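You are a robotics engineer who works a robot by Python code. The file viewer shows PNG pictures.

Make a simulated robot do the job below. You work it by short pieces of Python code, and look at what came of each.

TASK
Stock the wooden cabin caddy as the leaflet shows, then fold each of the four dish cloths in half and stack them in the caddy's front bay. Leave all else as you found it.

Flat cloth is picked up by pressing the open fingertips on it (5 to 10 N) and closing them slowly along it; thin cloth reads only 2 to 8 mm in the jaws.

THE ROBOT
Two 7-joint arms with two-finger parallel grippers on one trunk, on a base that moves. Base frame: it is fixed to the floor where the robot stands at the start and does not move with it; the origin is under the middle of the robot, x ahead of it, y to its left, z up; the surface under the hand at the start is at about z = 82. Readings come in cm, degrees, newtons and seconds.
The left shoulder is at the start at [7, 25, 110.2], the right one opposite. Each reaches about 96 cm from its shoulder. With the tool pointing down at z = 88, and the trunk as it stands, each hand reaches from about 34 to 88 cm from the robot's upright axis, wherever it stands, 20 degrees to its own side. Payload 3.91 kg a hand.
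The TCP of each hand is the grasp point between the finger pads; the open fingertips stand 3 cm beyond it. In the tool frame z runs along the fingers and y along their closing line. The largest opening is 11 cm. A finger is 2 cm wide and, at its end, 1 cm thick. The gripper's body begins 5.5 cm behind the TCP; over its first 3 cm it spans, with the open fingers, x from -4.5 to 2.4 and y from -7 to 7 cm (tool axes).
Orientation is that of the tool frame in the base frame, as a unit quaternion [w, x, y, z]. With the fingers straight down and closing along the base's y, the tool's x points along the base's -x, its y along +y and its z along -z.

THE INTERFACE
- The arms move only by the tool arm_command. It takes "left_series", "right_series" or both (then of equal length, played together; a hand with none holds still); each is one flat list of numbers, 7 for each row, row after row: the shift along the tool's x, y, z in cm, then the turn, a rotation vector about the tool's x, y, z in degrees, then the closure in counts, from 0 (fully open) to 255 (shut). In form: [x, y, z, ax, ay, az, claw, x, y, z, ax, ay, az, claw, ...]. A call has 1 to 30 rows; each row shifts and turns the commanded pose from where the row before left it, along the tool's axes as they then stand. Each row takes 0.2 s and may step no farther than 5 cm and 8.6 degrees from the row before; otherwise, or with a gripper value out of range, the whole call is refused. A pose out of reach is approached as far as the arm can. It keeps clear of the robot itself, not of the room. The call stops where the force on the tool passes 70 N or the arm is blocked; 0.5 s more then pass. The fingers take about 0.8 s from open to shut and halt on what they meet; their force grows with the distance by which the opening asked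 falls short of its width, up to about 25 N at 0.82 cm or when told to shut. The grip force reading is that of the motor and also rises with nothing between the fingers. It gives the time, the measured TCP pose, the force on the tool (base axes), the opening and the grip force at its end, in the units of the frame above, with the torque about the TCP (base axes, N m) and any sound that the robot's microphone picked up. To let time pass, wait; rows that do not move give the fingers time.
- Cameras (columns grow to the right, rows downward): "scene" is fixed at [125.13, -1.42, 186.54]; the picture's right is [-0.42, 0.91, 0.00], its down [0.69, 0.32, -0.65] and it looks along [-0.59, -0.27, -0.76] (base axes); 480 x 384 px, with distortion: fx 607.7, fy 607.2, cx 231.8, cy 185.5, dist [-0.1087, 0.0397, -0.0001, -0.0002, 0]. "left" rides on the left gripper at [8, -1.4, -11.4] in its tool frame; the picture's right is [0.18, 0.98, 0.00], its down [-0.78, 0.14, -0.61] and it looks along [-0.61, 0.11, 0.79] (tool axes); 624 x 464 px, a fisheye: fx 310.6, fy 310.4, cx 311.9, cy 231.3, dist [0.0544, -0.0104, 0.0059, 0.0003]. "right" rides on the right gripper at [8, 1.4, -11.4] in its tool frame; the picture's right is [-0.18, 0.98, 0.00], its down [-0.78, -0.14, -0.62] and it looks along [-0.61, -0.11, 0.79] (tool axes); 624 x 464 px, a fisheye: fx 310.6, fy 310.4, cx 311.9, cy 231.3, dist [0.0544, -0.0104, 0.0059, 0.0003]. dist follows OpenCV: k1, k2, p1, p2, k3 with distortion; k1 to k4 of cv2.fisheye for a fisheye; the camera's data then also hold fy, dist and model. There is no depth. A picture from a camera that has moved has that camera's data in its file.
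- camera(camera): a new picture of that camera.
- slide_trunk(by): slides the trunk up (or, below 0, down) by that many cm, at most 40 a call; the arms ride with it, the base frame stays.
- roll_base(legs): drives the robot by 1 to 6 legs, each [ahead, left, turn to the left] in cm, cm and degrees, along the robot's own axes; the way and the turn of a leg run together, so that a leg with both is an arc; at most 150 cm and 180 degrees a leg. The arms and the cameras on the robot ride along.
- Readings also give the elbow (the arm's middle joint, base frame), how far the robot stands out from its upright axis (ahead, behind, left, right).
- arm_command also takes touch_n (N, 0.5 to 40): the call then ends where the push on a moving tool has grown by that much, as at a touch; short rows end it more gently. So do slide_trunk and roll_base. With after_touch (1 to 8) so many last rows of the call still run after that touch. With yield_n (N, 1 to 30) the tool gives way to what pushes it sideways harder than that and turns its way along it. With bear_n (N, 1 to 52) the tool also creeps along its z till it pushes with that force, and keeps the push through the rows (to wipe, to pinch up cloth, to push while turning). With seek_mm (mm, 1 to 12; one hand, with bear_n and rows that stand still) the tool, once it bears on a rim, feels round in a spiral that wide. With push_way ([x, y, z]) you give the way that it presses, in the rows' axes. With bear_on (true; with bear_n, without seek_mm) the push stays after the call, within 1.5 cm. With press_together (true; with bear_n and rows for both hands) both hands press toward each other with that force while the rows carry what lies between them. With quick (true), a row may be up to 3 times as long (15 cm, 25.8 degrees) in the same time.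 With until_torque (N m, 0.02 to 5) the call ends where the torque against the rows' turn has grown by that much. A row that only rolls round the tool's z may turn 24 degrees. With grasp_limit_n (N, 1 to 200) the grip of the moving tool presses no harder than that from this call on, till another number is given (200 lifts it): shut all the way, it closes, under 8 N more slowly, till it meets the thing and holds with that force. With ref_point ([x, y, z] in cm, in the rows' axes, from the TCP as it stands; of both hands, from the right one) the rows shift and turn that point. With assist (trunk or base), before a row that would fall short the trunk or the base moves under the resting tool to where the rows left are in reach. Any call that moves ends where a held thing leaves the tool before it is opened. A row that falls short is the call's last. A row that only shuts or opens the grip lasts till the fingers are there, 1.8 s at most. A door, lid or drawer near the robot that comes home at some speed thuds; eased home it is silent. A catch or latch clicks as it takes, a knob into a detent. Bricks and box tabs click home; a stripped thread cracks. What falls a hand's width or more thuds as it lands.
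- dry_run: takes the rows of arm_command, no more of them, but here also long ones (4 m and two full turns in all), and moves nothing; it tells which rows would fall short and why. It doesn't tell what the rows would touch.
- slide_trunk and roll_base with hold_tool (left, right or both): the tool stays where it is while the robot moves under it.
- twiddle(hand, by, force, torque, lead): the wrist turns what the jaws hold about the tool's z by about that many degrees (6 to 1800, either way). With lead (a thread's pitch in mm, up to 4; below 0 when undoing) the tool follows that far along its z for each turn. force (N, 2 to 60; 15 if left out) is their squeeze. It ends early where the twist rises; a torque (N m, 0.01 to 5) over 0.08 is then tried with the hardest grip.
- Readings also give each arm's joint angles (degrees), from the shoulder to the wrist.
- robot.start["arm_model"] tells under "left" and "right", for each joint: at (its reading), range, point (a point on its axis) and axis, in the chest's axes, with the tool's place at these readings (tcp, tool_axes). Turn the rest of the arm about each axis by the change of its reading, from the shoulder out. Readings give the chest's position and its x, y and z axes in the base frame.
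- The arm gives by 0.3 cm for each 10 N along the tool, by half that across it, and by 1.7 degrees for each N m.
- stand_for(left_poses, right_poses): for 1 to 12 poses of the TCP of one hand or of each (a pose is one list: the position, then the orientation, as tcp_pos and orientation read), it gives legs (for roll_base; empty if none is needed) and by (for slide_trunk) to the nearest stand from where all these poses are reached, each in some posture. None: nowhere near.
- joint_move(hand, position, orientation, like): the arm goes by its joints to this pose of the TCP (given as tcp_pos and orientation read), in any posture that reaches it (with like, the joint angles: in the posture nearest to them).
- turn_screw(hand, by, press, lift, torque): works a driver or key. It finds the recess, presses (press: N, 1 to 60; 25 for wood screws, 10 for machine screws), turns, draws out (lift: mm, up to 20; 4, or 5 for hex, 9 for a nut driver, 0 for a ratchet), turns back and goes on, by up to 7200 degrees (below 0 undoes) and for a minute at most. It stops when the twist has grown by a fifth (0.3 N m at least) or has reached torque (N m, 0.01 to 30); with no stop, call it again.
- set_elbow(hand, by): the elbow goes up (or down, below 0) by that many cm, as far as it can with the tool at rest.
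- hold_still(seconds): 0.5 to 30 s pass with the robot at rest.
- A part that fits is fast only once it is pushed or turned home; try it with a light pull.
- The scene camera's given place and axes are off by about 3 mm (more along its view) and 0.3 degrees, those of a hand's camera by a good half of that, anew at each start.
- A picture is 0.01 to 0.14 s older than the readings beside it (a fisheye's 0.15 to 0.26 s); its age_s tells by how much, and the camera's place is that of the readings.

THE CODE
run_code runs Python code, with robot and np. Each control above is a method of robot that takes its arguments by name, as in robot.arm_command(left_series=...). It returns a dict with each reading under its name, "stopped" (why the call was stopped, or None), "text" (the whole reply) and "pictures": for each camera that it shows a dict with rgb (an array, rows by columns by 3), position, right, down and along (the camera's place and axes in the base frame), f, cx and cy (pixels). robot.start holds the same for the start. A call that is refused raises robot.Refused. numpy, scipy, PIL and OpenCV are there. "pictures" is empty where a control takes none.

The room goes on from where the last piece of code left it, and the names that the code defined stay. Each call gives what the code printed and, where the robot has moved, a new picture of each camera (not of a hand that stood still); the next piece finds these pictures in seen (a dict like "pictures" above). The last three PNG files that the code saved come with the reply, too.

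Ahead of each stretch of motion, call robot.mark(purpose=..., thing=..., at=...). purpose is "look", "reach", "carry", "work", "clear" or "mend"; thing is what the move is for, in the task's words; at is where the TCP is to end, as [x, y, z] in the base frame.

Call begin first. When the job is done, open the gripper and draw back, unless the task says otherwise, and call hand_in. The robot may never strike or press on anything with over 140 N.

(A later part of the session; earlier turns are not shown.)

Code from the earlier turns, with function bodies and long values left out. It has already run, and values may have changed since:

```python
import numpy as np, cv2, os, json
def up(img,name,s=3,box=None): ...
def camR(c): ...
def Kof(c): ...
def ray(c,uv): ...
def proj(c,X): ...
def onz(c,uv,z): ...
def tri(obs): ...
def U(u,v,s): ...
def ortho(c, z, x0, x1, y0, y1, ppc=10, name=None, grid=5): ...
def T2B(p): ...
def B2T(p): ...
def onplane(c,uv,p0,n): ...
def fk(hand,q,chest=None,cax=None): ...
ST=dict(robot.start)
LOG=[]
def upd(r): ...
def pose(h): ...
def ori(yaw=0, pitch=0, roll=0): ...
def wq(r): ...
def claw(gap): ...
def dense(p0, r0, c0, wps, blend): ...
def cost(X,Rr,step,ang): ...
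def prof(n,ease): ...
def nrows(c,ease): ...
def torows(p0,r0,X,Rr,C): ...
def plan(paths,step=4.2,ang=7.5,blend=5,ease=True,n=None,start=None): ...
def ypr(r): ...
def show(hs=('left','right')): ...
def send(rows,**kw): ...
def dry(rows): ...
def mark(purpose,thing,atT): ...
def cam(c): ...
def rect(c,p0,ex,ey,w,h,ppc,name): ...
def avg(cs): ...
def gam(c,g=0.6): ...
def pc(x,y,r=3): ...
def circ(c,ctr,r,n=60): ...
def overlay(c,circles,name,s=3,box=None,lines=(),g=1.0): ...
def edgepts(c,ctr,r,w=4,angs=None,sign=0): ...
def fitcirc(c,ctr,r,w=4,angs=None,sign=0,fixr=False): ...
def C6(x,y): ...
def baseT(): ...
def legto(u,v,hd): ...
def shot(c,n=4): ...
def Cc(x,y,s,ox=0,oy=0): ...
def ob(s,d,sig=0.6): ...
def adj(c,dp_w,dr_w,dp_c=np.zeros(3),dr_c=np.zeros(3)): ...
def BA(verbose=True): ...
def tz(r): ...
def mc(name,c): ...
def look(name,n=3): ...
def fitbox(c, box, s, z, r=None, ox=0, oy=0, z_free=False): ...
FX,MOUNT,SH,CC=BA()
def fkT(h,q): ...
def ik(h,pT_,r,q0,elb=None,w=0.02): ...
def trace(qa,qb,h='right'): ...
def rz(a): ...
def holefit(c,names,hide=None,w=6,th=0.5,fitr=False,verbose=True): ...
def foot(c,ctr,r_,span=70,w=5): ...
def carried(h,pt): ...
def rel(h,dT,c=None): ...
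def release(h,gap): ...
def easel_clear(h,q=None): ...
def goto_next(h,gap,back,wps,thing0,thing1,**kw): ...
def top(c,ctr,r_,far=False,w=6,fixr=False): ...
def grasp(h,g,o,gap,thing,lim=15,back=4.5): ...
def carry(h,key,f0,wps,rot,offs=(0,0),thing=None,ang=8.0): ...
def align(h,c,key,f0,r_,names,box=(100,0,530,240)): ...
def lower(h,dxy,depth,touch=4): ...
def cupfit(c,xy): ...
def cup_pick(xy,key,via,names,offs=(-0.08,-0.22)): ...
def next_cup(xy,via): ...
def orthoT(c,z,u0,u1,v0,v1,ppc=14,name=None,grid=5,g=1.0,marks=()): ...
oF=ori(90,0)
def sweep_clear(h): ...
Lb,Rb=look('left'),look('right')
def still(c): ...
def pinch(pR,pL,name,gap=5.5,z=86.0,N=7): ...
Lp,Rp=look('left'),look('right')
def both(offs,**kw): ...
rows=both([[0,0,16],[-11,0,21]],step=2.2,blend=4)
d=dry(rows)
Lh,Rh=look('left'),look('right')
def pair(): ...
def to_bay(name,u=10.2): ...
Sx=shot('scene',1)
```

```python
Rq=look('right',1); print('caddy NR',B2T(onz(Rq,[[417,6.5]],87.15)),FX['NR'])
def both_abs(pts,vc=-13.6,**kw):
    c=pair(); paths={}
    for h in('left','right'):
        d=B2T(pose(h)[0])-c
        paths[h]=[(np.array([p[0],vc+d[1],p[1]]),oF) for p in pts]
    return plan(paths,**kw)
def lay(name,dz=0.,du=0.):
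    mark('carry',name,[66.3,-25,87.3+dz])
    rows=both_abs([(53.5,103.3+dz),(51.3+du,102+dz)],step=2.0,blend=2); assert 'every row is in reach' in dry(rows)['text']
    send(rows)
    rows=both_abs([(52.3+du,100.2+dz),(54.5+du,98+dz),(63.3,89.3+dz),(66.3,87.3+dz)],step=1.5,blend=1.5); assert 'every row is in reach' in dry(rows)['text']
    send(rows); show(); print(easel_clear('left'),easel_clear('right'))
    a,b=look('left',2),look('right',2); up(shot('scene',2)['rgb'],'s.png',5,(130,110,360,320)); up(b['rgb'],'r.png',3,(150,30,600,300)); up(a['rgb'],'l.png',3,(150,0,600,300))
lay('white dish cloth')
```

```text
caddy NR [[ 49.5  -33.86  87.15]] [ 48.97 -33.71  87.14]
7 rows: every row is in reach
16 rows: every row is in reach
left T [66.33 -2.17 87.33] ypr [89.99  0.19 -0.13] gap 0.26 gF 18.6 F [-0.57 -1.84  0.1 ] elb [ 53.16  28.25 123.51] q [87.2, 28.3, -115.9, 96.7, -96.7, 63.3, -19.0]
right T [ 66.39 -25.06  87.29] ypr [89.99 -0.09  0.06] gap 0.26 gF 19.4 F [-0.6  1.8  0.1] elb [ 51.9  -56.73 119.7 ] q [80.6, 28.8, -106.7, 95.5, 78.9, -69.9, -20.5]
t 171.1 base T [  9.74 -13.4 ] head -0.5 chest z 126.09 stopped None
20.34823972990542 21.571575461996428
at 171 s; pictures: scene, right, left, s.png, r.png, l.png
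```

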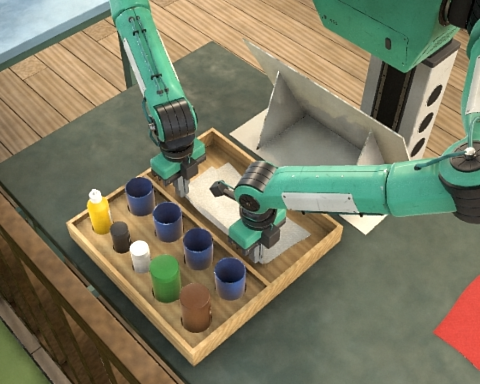

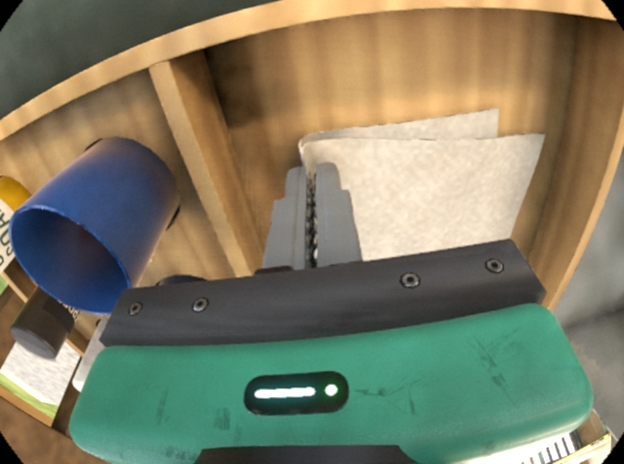

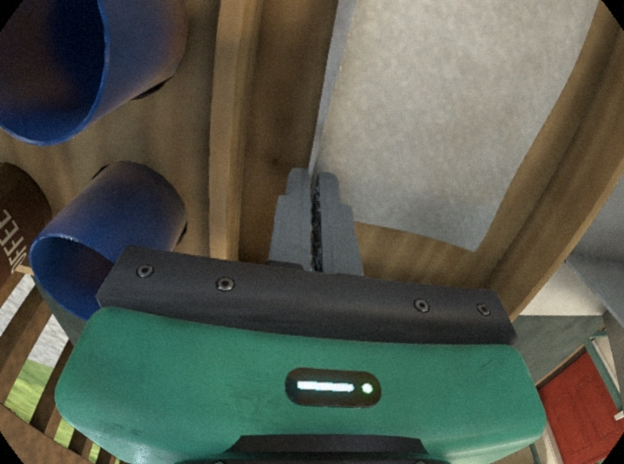

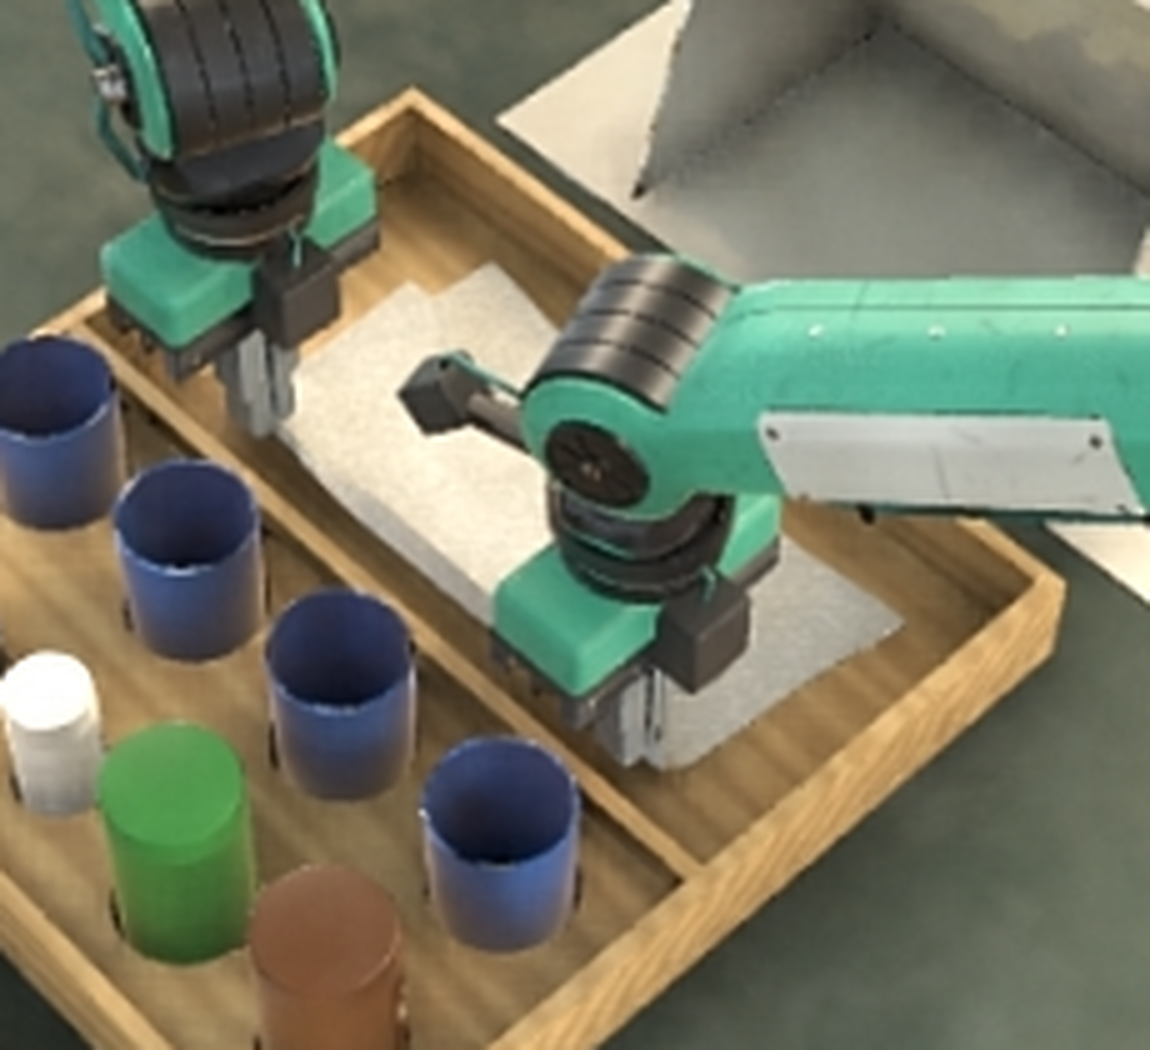

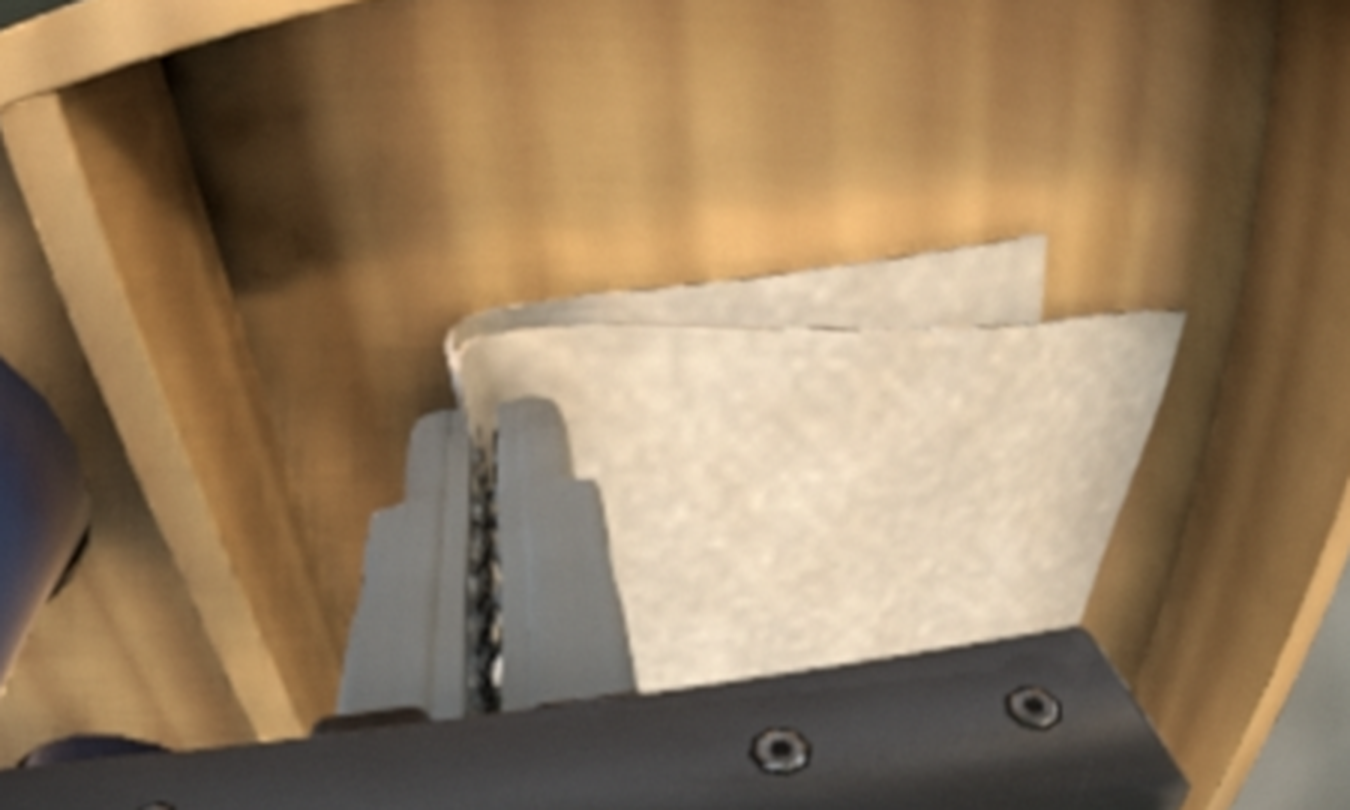

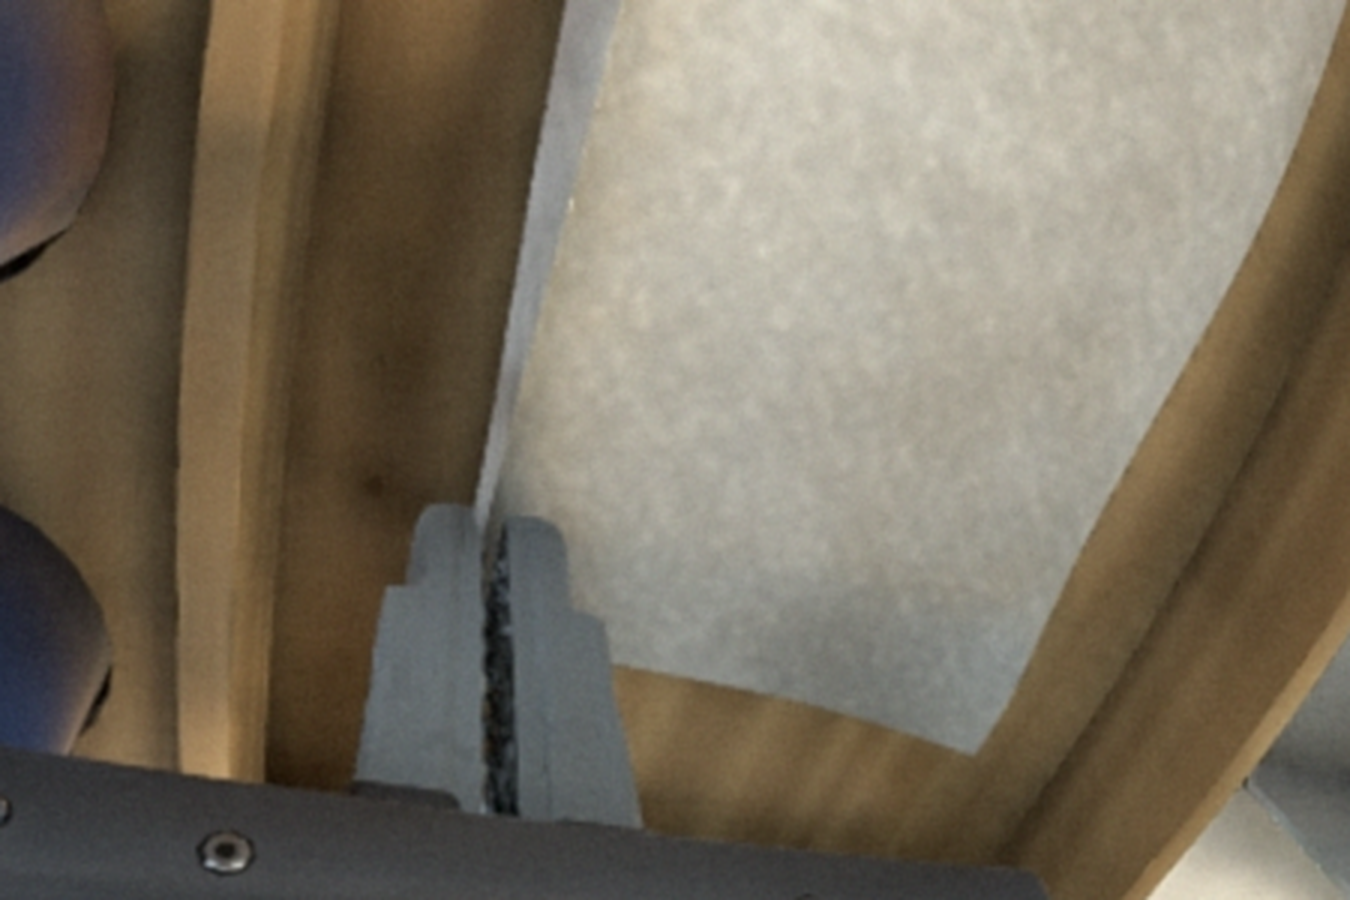

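```python
Rq=look('right',1); print('divider top near edge',B2T(onz(Rq,[[170,62]],87.15)),'corners',B2T(onz(Rq,[[499,108.5],[545,134]],83.4)))
def let_go(name,gap=5.5,fw=0.6):
    c=pair(); mark('clear',name,[66,-25,104])
    rows={}
    for h in('left','right'):
        r=[rel(h,[fw*0.4,0,0.05],claw(0.9)),rel(h,[fw*0.6,0,0.1],claw(1.6)),rel(h,[0.1,0,0.1],claw(1.6)),rel(h,[0.5,0,0.7],claw(1.6)),rel(h,[0.6,0,1.2],claw(1.6)),rel(h,[0.2,0,2.2],claw(1.6))]
        for i,g in enumerate((2.4,3.8,5,gap)): r.append(rel(h,[-0.5,0,(3.5,3.8,3.2,1.6)[i]],claw(g)))
        rows[h]=r
    assert 'every row is in reach' in dry(rows)['text']
    send(rows); show(); print(sweep_clear('left'),sweep_clear('right'))
    a,b=look('left',3),look('right',3); s=shot('scene',3); up(s['rgb'],'s.png',5,(130,110,360,320))
    orthoT(b,83.5,46,74,-36,10,26,'r.png'); orthoT(a,83.5,46,74,-20,10,26,'l.png'); return a,b,s
W1=let_go('white dish cloth')
```

```text
divider top near edge [[ 70.26 -32.91  87.15]] corners [[ 55.72 -27.78  83.4 ]
 [ 52.25 -26.05  83.4 ]]
10 rows: every row is in reach
left T [ 66.34  -2.12 103.81] ypr [89.99  0.06 -0.32] gap 5.49 gF 0.0 F [ 0.24 -0.34 -0.1 ] elb [ 51.31  30.75 132.5 ] q [102.0, 32.4, -109.6, 104.2, -83.7, 74.8, -20.3]
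right T [ 66.36 -25.04 103.74] ypr [89.9  -0.26 -0.38] gap 5.46 gF 0.0 F [-0.09 -0.04  0.1 ] elb [ 51.42 -58.77 128.58] q [95.0, 32.1, -100.6, 103.3, 91.6, -81.2, -19.6]
t 173.6 base T [  9.74 -13.4 ] head -0.5 chest z 125.85 stopped None
21.696493588797722 19.421923959097427
at 174 s; pictures: scene, right, left, s.png, r.png, l.png
```

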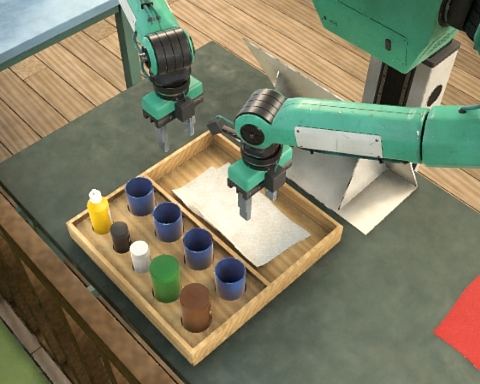

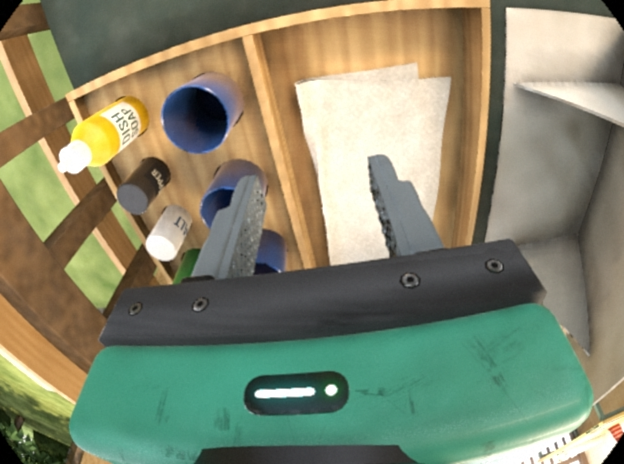

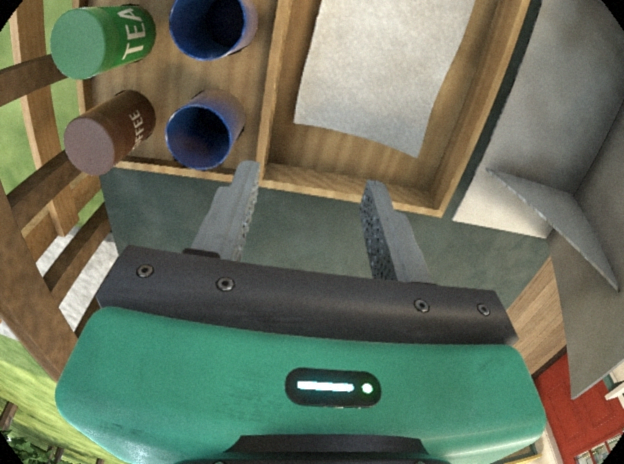

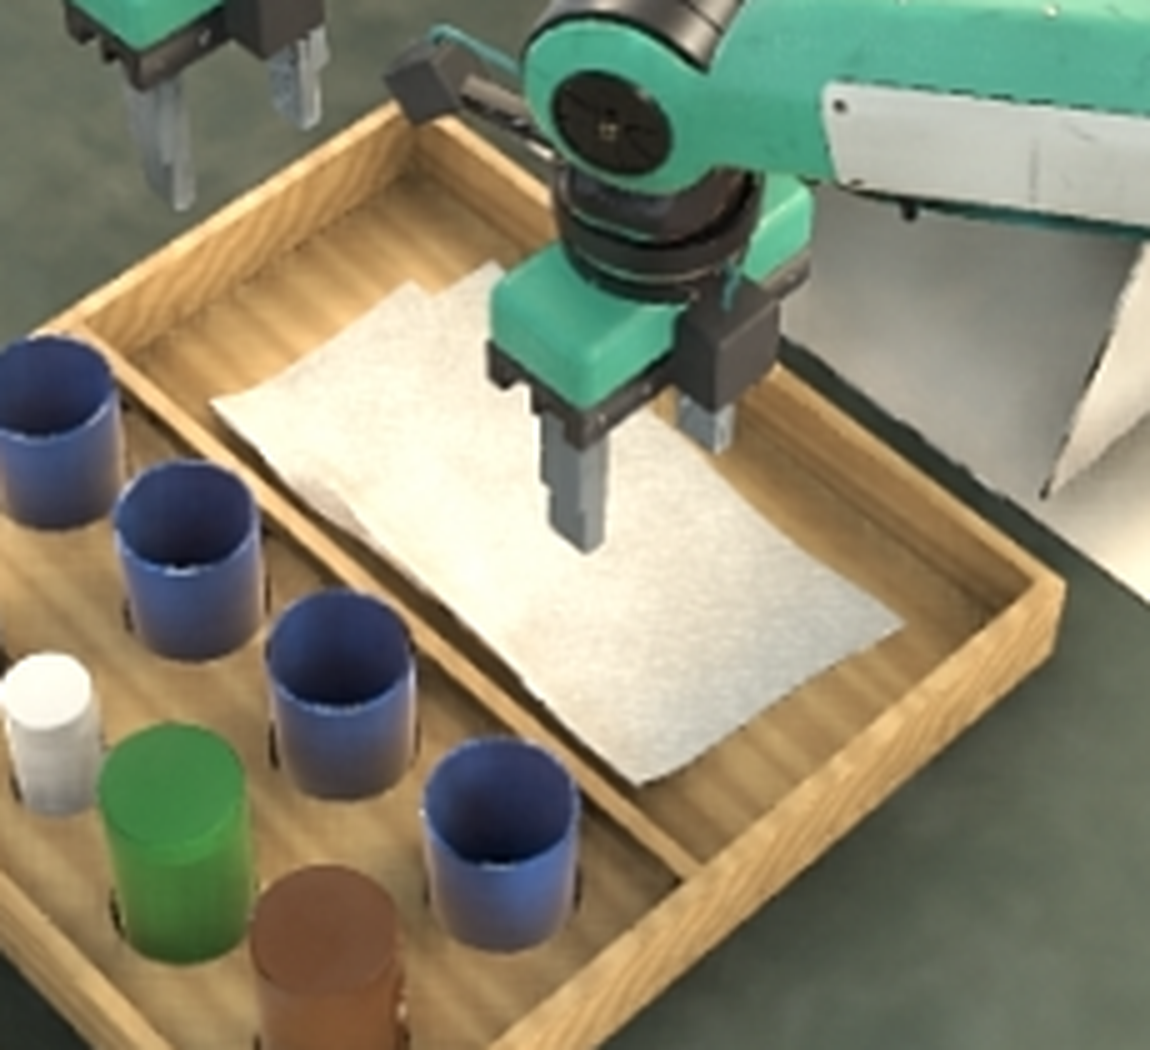

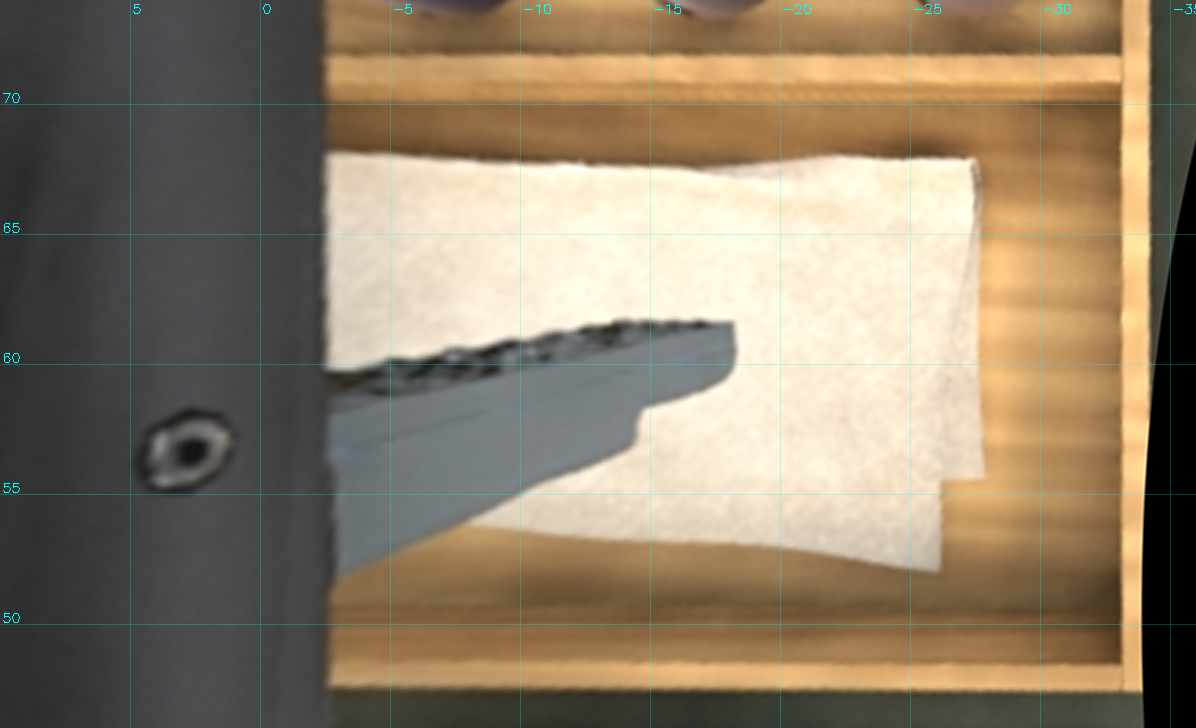

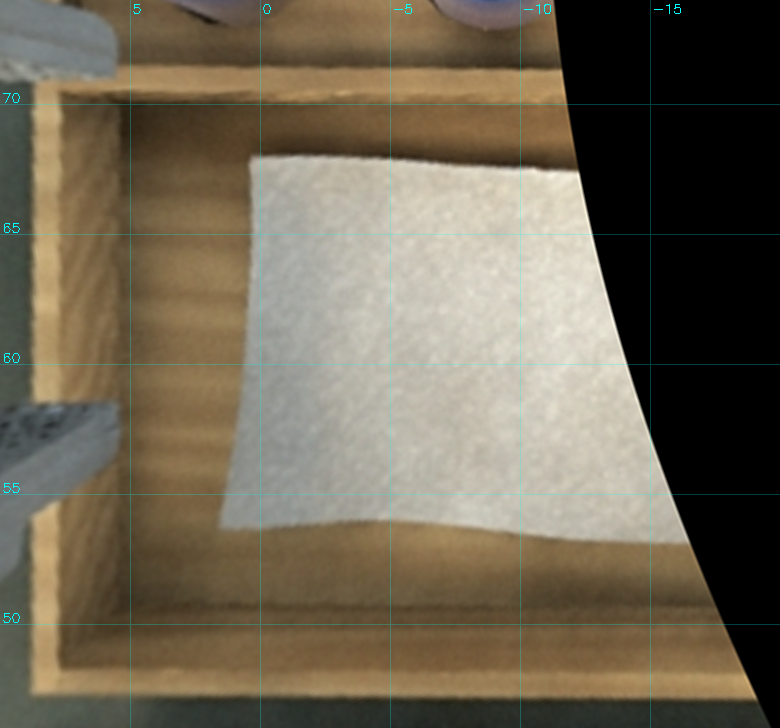

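```python
oN=ori(90,0,-10); print(tz(oN))
pN=np.array([53.4,-24.5,86.95])
mark('mend','white dish cloth',pN+[2.3,-1.25,-0.5])
rows=plan({'right':[(pN+[1,0,6],oN,255.),(pN,oN,255.)]},step=3.2); assert 'every row is in reach' in dry(rows)['text']
send(rows); show(['right']); print(easel_clear('right'))
Rn=look('right',2); up(Rn['rgb'],'r.png',3,(100,30,550,300))
```

```text
[ 0.17 -0.   -0.98]
9 rows: every row is in reach
right T [ 53.24 -24.48  87.04] ypr [90.17  0.18 -9.71] gap 0.0 gF 18.9 F [-0.24  0.34  0.3 ] elb [ 50.38 -59.38 118.79] q [79.3, 32.9, -113.2, 121.6, 55.5, -71.7, 7.4]
t 175.8 base T [  9.74 -13.4 ] head -0.5 chest z 126.05 stopped None
9.474213864932354
at 176 s; pictures: scene, right, r.png
```

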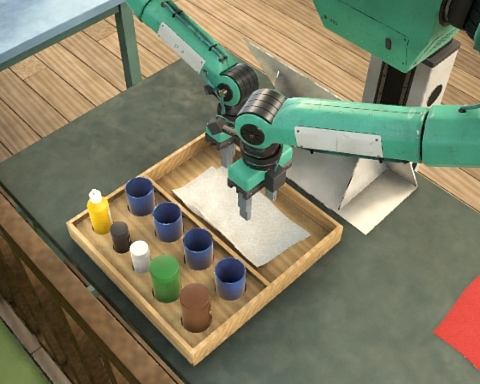

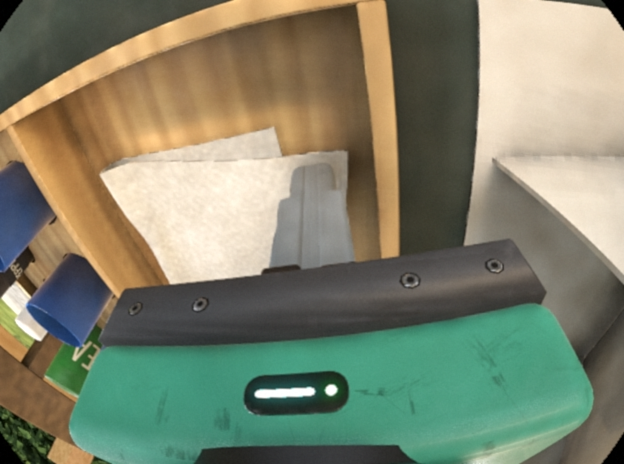

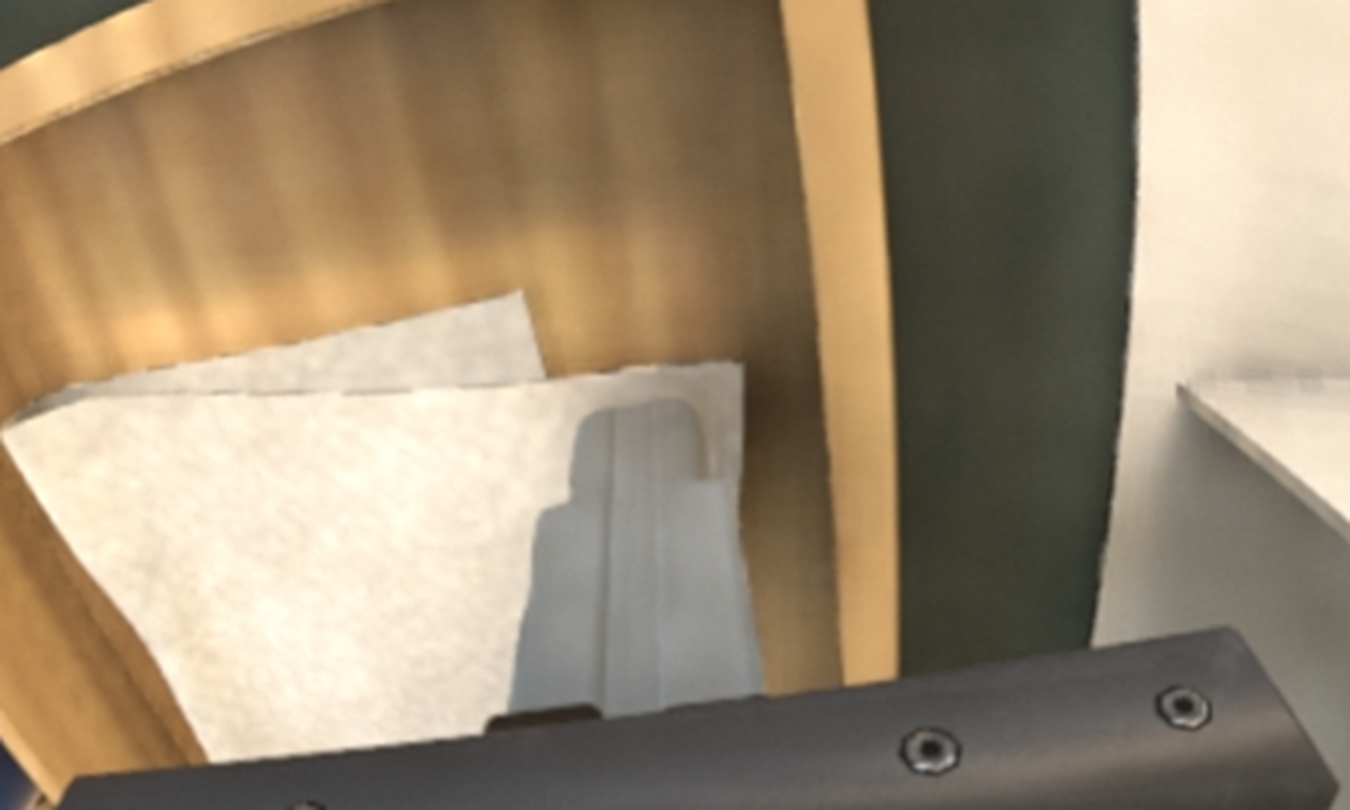

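```python
rows=[still(255)]*4+[rel('right',[0.39,-0.21,0])]*6
r=send({'right':rows},bear_n=4); show(['right'])
Rn=look('right',2); up(Rn['rgb'],'r.png',3,(50,30,500,300)); up(shot('scene',3)['rgb'],'s.png',5,(130,110,360,320))
```

```text
right T [ 55.72 -25.74  86.23] ypr [90.18  0.24 -9.61] gap 0.0 gF 18.4 F [-0.35  0.61  2.2 ] elb [ 49.94 -60.2  118.99] q [79.3, 34.3, -113.1, 118.0, 56.8, -69.2, 2.8]
t 178.2 base T [  9.74 -13.39] head -0.5 chest z 126.04 stopped None
at 178 s; pictures: scene, right, r.png, s.png
```

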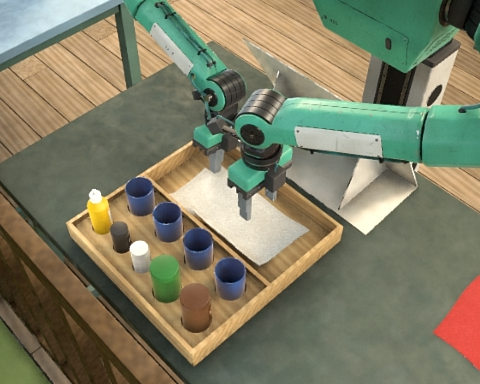

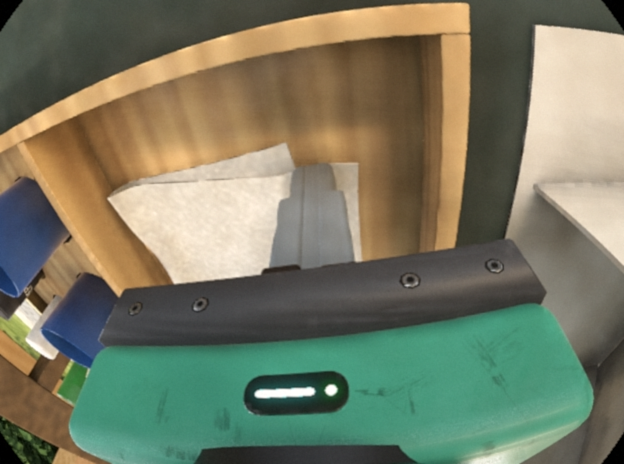

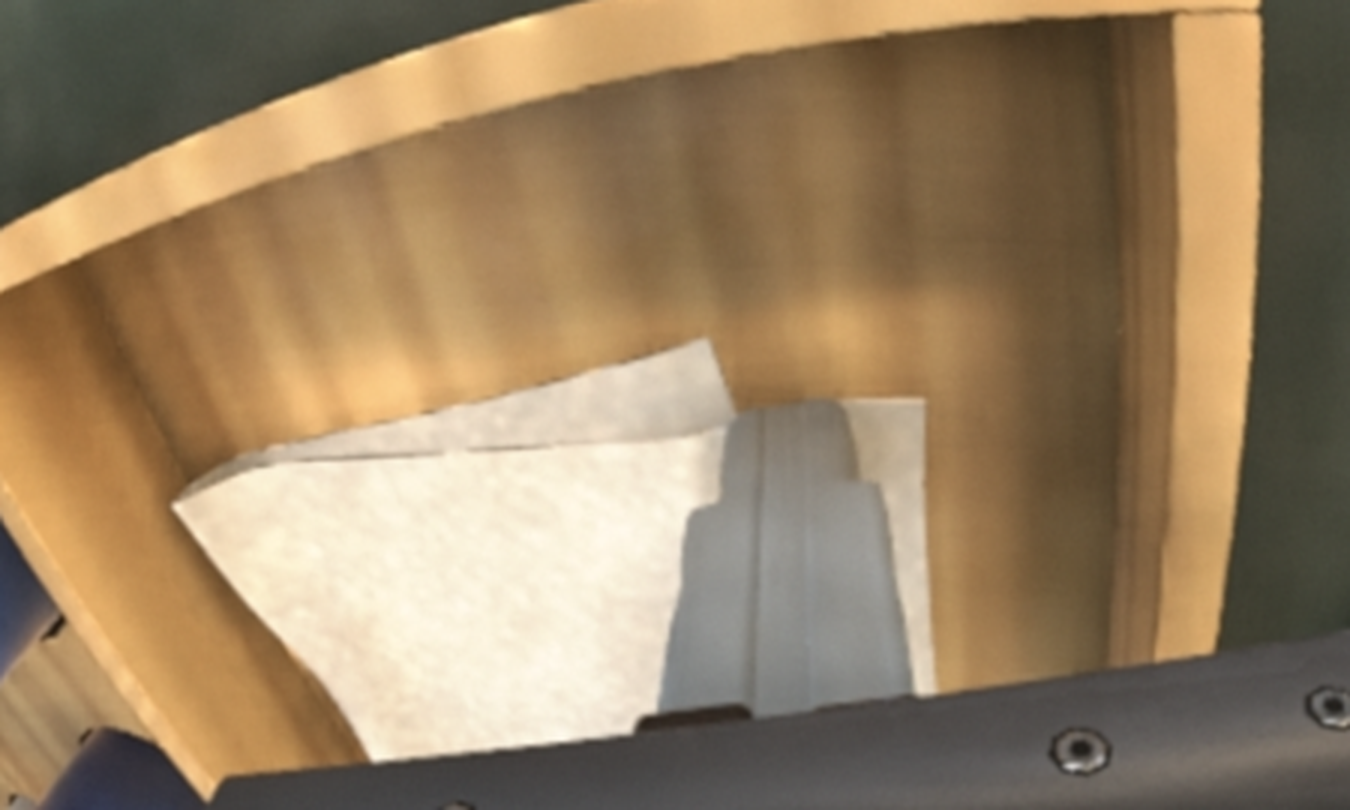

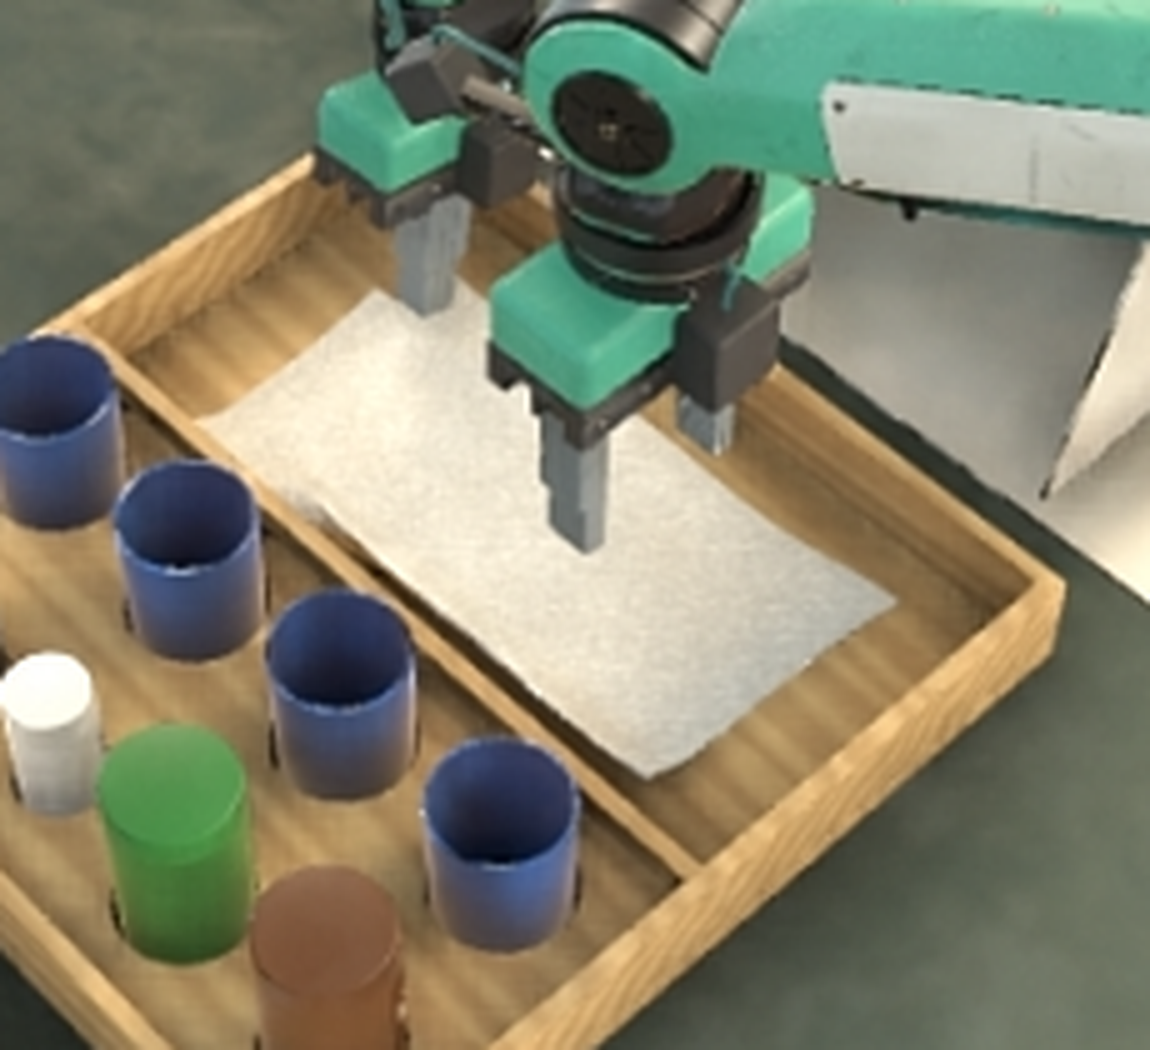

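```python
print('top corner, bottom corner, fold end',B2T(onz(Rn,[Cc(925,398,3,50,30),Cc(708,338,3,50,30),Cc(174,506,3,50,30)],83.2)))
Ln=look('left',3); orthoT(Ln,83.3,46,74,-20,10,26,'l.png'); orthoT(Rn,83.2,46,74,-36,-12,30,'r.png');
```

```text
top corner, bottom corner, fold end [[ 53.69 -26.87  83.2 ]
 [ 57.12 -28.31  83.2 ]
 [ 71.36 -26.33  83.2 ]]
at 178 s; pictures: l.png, r.png
```

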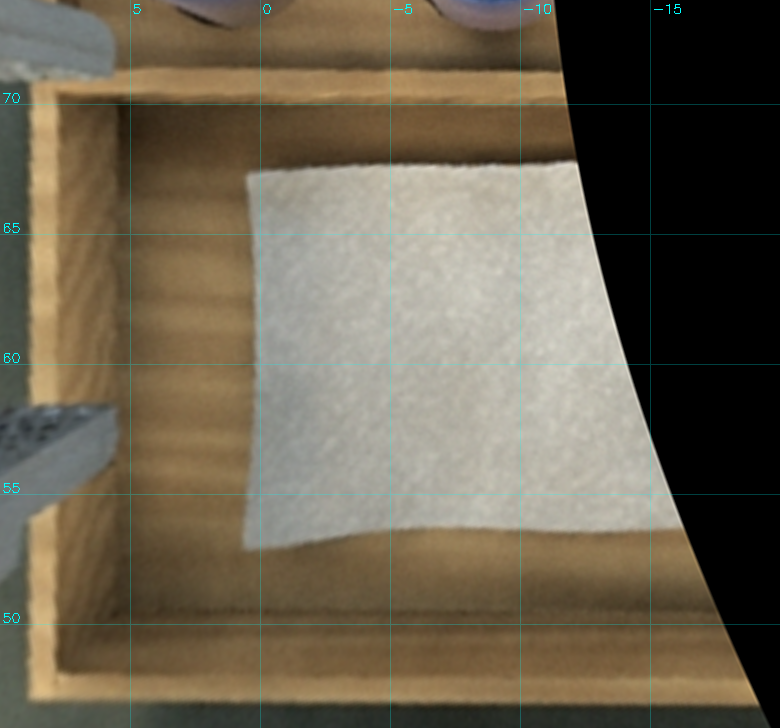

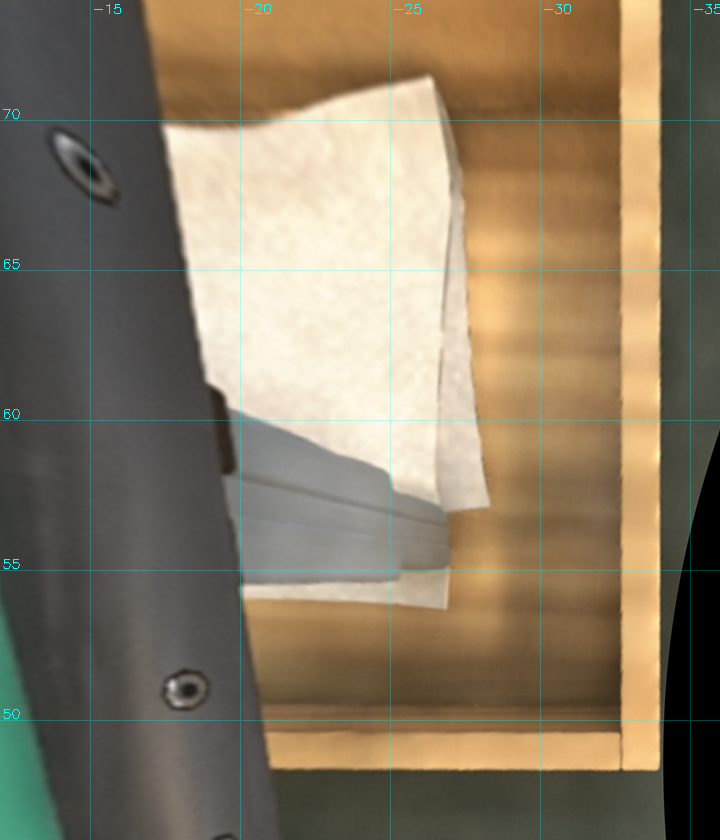

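```python
p=B2T(pose('right')[0]); pl=B2T(pose('left')[0])
mark('reach','red dish cloth',[56.5,35,104])
rows=plan({'right':[(p+[0,0,5],oN,255.),([pl[0],pl[1]-22.7,103.8],oF,claw(4.5))],'left':[(None,None,claw(4.5))]},step=3.8)
assert 'every row is in reach' in dry(rows)['text']
send({'right':rows['right']}); show(['right']); print(sweep_clear('right'))
Rw=look('right',3); orthoT(Rw,83.4,46,74,-36,0,26,'w.png')
assert sweep_clear('right')>11
upd(robot.roll_base(legs=[legto(0,46,0)])); show()
Lb,Rb=look('left'),look('right')
orthoT(Rb,82.5,18,60,25,68,22,'r.png'); orthoT(Lb,82.5,18,60,42,85,22,'l.png');
```

```text
7 rows: every row is in reach
right T [ 66.21 -24.79 103.76] ypr [90.15 -0.26 -0.38] gap 4.5 gF 0.1 F [-0.41 -0.05  0.1 ] elb [ 51.49 -58.63 128.28] q [94.3, 31.9, -99.9, 103.3, 91.2, -81.8, -19.5]
t 179.9 base T [  9.74 -13.39] head -0.5 chest z 125.92 stopped None
19.238953088871906
left T [ 56.8   57.69 103.78] ypr [90.15  0.06 -0.32] gap 5.49 gF 0.0 F [-0.17  0.15  0.4 ] elb [ 41.7   90.36 132.5 ] q [101.9, 32.3, -109.7, 104.1, -83.8, 74.8, -20.3]
right T [ 56.85  34.98 103.8 ] ypr [90.4  -0.16 -0.03] gap 4.5 gF 0.1 F [-0.11 -0.26  0.2 ] elb [ 42.11   1.11 128.21] q [94.2, 31.9, -99.7, 103.0, 91.5, -81.9, -19.8]
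t 183.7 base T [ 0.45 45.84] head -0.3 chest z 125.92 stopped None
at 184 s; pictures: scene, right, left, w.png, r.png, l.png
```

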